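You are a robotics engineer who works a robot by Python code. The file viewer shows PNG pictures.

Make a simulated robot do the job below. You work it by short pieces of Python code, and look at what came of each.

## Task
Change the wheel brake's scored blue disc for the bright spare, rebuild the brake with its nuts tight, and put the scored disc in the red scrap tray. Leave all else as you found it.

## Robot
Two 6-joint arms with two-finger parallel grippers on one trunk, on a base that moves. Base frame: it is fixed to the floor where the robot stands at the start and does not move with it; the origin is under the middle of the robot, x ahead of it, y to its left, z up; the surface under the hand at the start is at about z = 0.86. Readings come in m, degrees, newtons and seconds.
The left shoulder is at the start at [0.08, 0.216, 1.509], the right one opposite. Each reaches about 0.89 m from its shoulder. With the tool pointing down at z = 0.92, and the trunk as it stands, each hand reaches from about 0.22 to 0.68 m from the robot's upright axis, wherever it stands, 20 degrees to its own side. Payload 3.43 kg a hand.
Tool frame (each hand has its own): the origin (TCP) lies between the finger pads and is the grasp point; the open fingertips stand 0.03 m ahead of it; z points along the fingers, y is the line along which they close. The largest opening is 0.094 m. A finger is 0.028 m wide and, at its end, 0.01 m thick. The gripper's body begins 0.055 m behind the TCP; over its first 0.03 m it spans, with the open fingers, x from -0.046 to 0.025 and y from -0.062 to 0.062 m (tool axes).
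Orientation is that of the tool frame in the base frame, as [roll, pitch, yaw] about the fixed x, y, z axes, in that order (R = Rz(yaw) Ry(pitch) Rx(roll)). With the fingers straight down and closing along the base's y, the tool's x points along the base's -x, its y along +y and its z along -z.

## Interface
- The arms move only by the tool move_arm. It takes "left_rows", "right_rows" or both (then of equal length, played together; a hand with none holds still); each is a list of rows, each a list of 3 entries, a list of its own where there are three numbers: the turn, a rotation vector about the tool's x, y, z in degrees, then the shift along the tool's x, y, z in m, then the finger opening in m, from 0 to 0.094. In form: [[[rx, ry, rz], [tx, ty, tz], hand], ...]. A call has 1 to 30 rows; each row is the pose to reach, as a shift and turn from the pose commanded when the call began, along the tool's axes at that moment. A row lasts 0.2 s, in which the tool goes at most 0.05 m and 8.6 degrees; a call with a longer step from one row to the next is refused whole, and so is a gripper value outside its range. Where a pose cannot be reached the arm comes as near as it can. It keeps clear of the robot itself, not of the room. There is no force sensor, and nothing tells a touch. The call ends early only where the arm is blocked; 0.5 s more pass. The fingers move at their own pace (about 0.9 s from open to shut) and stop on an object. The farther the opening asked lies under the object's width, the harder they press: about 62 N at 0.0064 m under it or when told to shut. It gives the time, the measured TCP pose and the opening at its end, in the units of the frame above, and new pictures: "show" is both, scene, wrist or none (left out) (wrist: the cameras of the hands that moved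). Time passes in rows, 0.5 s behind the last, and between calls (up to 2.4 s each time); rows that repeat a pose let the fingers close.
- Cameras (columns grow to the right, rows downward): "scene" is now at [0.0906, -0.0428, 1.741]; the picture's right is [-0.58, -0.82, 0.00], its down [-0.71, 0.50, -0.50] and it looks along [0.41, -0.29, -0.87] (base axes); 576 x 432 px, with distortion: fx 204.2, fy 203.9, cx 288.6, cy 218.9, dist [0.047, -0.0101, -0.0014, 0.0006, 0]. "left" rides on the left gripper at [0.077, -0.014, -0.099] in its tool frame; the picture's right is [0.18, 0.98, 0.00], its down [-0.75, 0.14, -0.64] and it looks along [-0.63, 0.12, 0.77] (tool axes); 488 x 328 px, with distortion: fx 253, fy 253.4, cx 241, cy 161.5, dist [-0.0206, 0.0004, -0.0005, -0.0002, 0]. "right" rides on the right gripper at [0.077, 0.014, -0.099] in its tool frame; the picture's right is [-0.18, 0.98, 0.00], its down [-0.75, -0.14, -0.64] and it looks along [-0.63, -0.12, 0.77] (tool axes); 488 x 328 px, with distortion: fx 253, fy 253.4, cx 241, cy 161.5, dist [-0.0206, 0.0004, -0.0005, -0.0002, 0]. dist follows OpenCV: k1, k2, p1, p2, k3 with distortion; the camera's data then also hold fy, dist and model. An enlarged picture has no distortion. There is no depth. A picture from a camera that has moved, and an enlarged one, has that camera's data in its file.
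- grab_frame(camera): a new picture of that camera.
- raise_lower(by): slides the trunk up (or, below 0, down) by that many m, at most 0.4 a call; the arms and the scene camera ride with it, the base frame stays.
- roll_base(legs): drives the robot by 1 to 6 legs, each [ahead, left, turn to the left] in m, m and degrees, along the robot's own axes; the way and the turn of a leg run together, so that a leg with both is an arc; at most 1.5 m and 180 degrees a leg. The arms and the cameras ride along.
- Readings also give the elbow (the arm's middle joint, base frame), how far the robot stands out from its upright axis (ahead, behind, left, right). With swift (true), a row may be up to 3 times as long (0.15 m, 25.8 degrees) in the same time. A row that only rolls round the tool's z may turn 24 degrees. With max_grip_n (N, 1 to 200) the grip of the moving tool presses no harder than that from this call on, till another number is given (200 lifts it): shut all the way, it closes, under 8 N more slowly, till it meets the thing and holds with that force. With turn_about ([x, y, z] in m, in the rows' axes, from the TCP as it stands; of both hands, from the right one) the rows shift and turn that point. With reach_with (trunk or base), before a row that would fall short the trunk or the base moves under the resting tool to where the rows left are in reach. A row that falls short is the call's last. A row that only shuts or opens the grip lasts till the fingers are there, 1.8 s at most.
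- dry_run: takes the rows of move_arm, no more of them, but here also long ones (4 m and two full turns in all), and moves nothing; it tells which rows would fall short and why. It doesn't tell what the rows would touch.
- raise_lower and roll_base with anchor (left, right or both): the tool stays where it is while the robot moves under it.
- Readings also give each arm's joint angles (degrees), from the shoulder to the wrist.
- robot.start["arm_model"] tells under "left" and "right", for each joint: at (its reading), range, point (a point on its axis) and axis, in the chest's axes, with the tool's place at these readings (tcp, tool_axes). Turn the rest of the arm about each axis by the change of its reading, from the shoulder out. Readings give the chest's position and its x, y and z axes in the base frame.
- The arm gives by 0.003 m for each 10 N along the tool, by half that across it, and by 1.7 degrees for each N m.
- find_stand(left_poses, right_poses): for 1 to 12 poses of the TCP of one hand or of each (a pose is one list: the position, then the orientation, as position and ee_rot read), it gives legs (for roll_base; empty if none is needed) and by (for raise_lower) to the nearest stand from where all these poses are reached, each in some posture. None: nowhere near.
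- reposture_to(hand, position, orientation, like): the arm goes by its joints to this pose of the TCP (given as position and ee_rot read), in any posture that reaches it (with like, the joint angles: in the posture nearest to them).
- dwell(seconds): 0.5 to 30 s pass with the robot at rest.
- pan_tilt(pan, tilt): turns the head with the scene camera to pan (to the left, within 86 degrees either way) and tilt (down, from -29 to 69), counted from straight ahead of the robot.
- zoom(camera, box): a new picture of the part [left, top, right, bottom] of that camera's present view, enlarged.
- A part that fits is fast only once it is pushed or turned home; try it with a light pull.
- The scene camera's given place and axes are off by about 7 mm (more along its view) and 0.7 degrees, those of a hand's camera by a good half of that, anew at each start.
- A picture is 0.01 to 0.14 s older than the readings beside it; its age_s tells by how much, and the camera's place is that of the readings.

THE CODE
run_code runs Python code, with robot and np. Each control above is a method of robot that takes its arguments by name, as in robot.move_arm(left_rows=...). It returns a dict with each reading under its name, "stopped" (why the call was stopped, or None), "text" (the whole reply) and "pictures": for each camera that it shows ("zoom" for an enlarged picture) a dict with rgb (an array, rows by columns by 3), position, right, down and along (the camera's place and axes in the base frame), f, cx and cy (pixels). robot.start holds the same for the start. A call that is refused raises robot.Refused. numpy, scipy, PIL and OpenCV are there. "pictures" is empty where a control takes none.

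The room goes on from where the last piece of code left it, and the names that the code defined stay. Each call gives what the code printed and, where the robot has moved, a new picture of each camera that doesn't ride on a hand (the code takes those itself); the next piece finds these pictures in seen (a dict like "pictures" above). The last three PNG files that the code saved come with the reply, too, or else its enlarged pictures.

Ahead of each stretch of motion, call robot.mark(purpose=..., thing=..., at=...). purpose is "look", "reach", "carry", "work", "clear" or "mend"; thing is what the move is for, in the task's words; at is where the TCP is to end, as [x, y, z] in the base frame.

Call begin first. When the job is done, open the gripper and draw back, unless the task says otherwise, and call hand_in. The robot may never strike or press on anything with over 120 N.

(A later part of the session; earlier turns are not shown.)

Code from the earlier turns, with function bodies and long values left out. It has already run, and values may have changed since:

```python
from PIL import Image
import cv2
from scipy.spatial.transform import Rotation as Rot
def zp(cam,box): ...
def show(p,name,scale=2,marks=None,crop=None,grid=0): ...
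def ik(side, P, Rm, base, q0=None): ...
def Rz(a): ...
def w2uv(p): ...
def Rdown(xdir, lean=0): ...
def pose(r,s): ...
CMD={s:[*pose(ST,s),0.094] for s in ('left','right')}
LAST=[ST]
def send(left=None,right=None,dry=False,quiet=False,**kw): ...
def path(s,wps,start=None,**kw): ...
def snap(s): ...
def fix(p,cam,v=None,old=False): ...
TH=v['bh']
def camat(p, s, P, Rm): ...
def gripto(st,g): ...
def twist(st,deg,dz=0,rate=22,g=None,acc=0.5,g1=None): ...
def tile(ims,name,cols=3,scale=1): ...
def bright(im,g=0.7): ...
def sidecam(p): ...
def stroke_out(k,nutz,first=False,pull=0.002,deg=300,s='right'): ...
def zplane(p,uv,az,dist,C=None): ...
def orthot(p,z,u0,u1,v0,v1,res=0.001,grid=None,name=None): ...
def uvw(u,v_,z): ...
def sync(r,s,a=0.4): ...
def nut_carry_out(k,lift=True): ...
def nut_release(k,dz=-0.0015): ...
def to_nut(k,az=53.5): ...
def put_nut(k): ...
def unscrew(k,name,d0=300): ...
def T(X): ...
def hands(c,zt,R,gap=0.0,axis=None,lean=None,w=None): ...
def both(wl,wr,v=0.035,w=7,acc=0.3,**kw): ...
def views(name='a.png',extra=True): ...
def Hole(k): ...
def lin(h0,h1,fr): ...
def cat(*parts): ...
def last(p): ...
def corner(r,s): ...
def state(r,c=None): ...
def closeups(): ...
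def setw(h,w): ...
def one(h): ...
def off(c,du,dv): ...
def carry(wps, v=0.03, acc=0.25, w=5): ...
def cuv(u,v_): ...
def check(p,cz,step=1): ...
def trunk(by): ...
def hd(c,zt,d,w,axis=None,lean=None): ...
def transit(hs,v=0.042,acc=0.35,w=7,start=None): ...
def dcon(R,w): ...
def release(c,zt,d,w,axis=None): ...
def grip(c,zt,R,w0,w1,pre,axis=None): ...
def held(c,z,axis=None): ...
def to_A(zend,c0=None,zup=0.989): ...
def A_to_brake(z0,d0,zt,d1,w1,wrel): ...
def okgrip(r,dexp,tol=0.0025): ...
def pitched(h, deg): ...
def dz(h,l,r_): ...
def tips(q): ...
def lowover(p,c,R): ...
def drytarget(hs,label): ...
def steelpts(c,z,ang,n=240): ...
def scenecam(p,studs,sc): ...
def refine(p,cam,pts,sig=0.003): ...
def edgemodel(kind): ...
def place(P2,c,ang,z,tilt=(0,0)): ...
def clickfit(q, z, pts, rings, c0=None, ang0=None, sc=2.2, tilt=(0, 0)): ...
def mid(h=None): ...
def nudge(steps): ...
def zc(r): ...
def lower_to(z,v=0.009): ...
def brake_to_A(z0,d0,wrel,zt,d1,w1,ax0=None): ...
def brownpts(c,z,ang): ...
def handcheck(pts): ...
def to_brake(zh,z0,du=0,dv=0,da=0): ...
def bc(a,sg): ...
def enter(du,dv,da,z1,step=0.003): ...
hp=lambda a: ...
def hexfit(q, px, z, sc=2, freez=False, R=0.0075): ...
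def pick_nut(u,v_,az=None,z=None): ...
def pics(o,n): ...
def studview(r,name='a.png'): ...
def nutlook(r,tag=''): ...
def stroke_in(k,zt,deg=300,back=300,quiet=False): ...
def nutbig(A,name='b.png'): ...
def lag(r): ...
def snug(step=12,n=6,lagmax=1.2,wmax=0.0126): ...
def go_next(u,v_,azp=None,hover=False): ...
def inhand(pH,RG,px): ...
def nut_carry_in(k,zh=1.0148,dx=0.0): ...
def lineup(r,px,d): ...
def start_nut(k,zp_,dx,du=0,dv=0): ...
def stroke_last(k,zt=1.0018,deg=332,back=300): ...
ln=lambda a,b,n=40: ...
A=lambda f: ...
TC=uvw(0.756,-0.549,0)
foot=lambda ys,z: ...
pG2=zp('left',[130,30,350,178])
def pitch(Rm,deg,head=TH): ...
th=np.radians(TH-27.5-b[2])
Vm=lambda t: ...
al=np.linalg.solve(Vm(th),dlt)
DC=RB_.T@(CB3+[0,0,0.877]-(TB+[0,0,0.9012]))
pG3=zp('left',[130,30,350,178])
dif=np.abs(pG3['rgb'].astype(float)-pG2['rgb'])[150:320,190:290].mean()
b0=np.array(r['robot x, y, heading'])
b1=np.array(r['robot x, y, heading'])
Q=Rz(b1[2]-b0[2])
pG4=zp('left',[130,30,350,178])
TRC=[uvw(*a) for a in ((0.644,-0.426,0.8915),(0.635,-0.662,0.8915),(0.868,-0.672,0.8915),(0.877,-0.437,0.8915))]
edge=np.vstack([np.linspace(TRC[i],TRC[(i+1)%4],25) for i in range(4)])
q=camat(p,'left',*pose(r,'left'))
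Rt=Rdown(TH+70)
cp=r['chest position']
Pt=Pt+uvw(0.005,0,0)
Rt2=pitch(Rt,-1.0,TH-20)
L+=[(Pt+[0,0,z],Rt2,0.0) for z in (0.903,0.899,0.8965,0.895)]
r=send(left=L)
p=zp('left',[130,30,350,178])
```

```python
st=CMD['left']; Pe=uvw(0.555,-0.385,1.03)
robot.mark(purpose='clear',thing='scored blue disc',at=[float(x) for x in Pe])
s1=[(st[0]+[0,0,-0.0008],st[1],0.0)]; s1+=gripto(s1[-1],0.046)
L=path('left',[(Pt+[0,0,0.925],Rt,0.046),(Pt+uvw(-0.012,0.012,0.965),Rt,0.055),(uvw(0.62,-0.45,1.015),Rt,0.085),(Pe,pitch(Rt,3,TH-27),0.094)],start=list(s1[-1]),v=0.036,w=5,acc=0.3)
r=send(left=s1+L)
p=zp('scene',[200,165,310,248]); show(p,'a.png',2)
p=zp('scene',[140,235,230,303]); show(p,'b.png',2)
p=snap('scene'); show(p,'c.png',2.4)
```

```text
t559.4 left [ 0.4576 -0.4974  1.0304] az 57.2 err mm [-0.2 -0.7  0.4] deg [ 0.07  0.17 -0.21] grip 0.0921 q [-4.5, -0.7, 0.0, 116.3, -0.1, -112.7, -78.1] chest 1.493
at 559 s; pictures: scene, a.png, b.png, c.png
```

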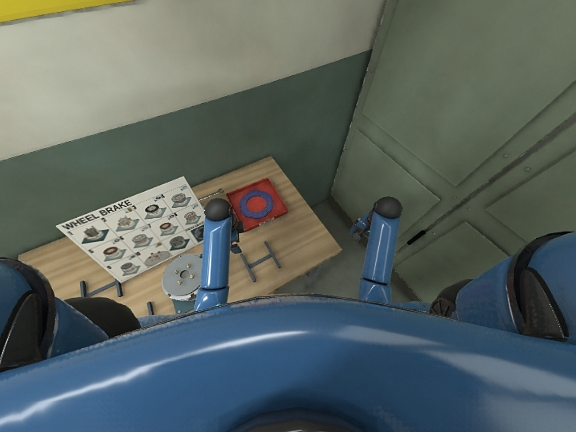

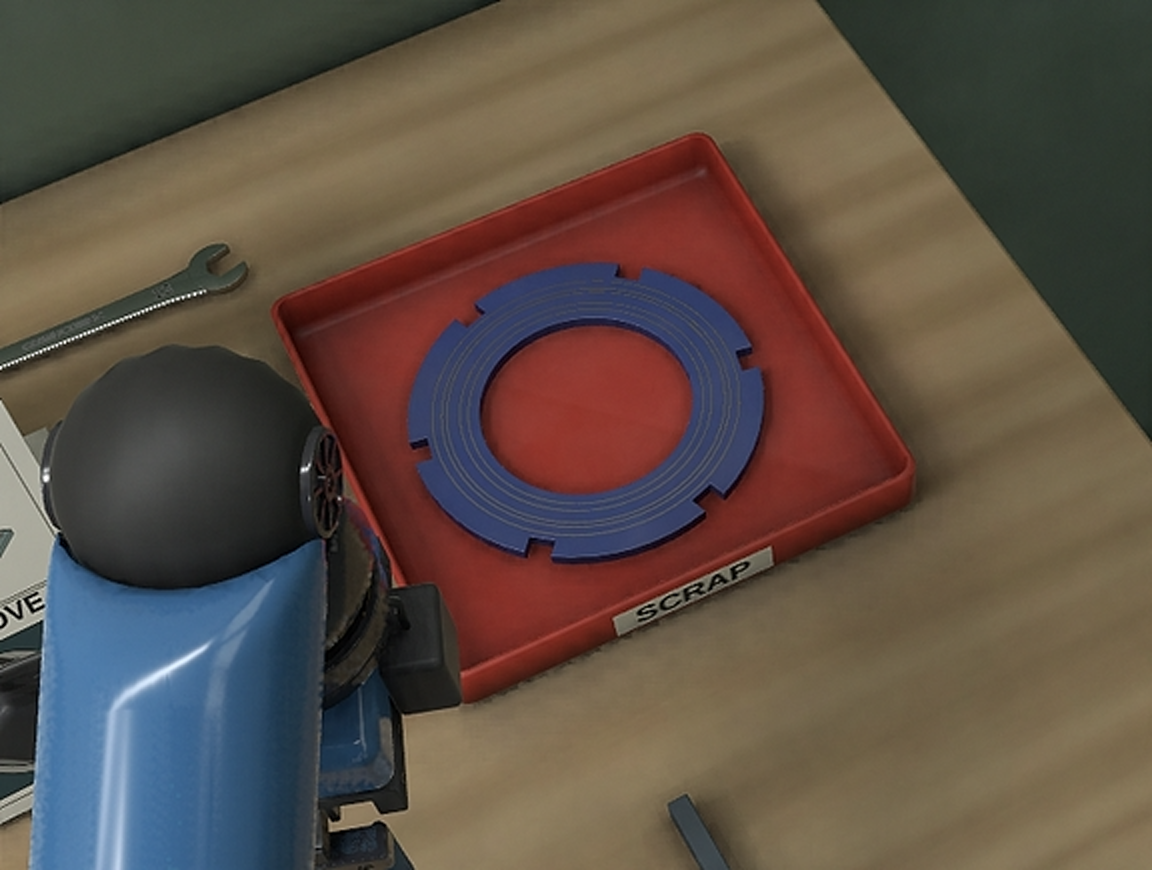

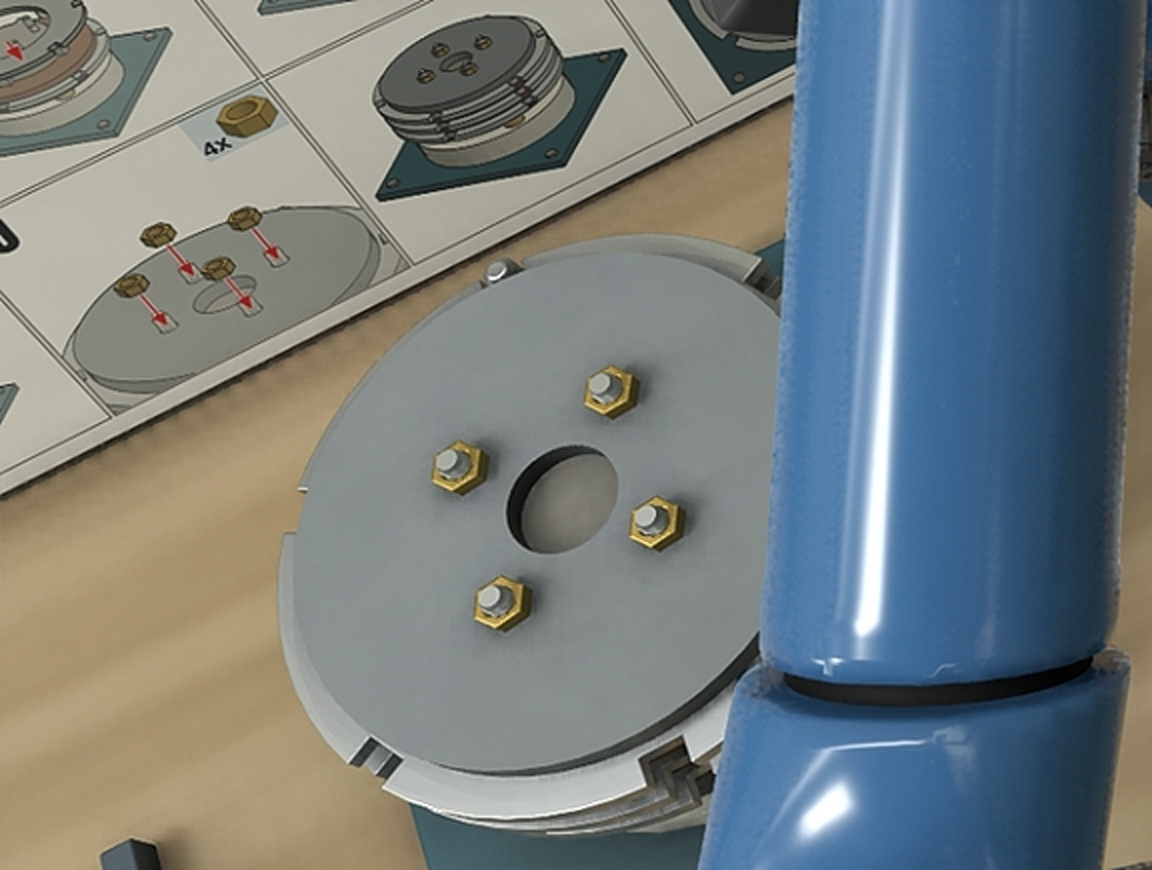

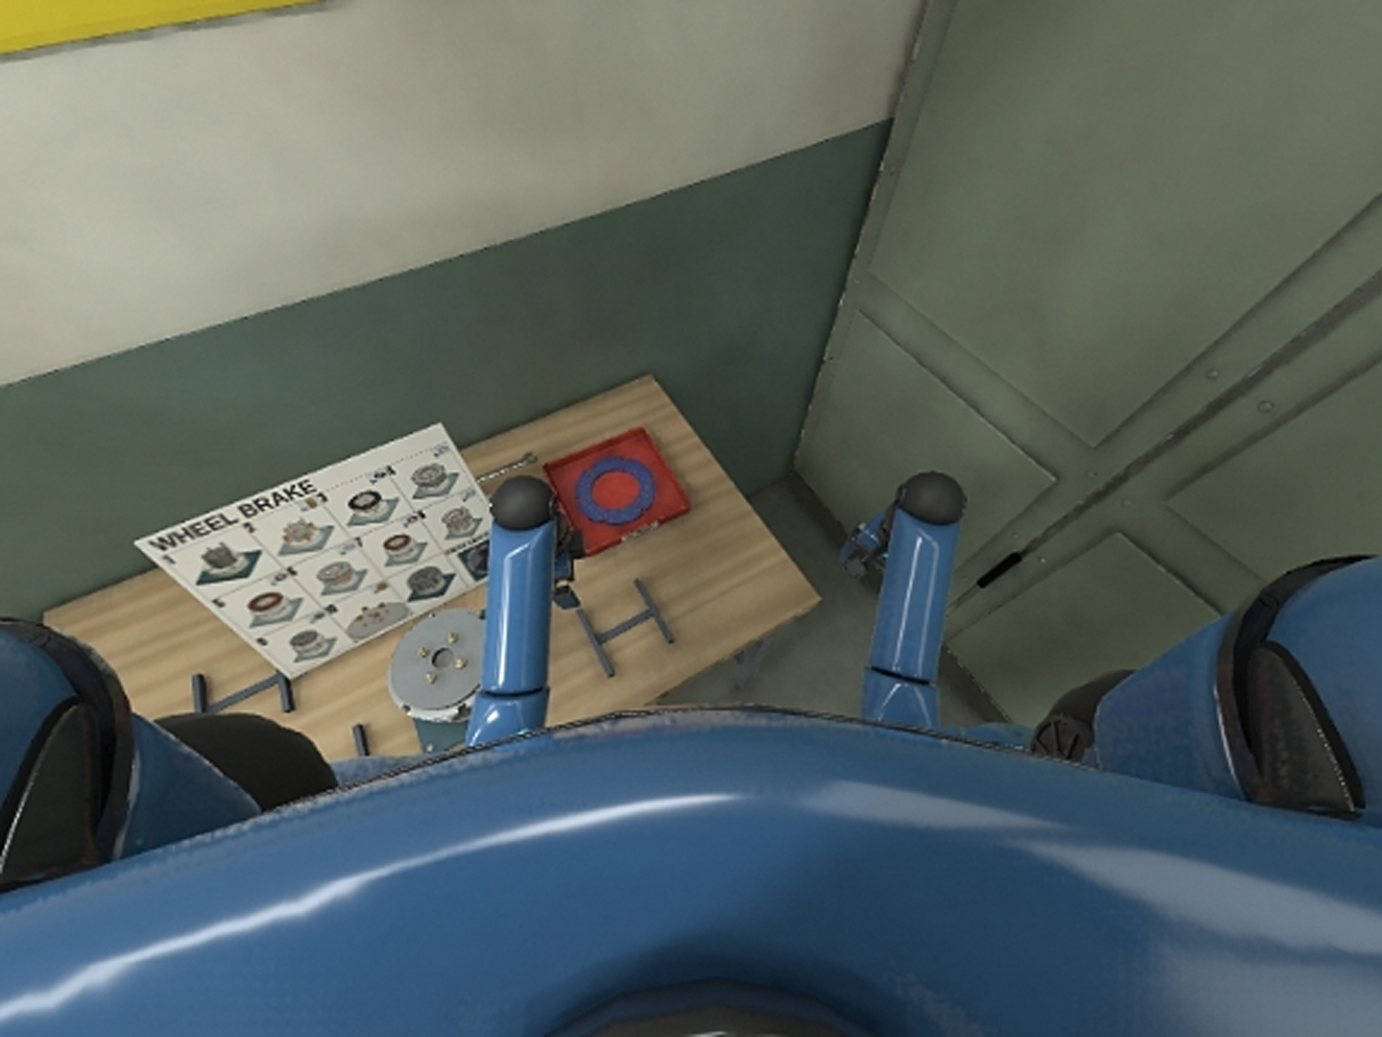

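Request:
hand_in()

```text
Handed in.
```

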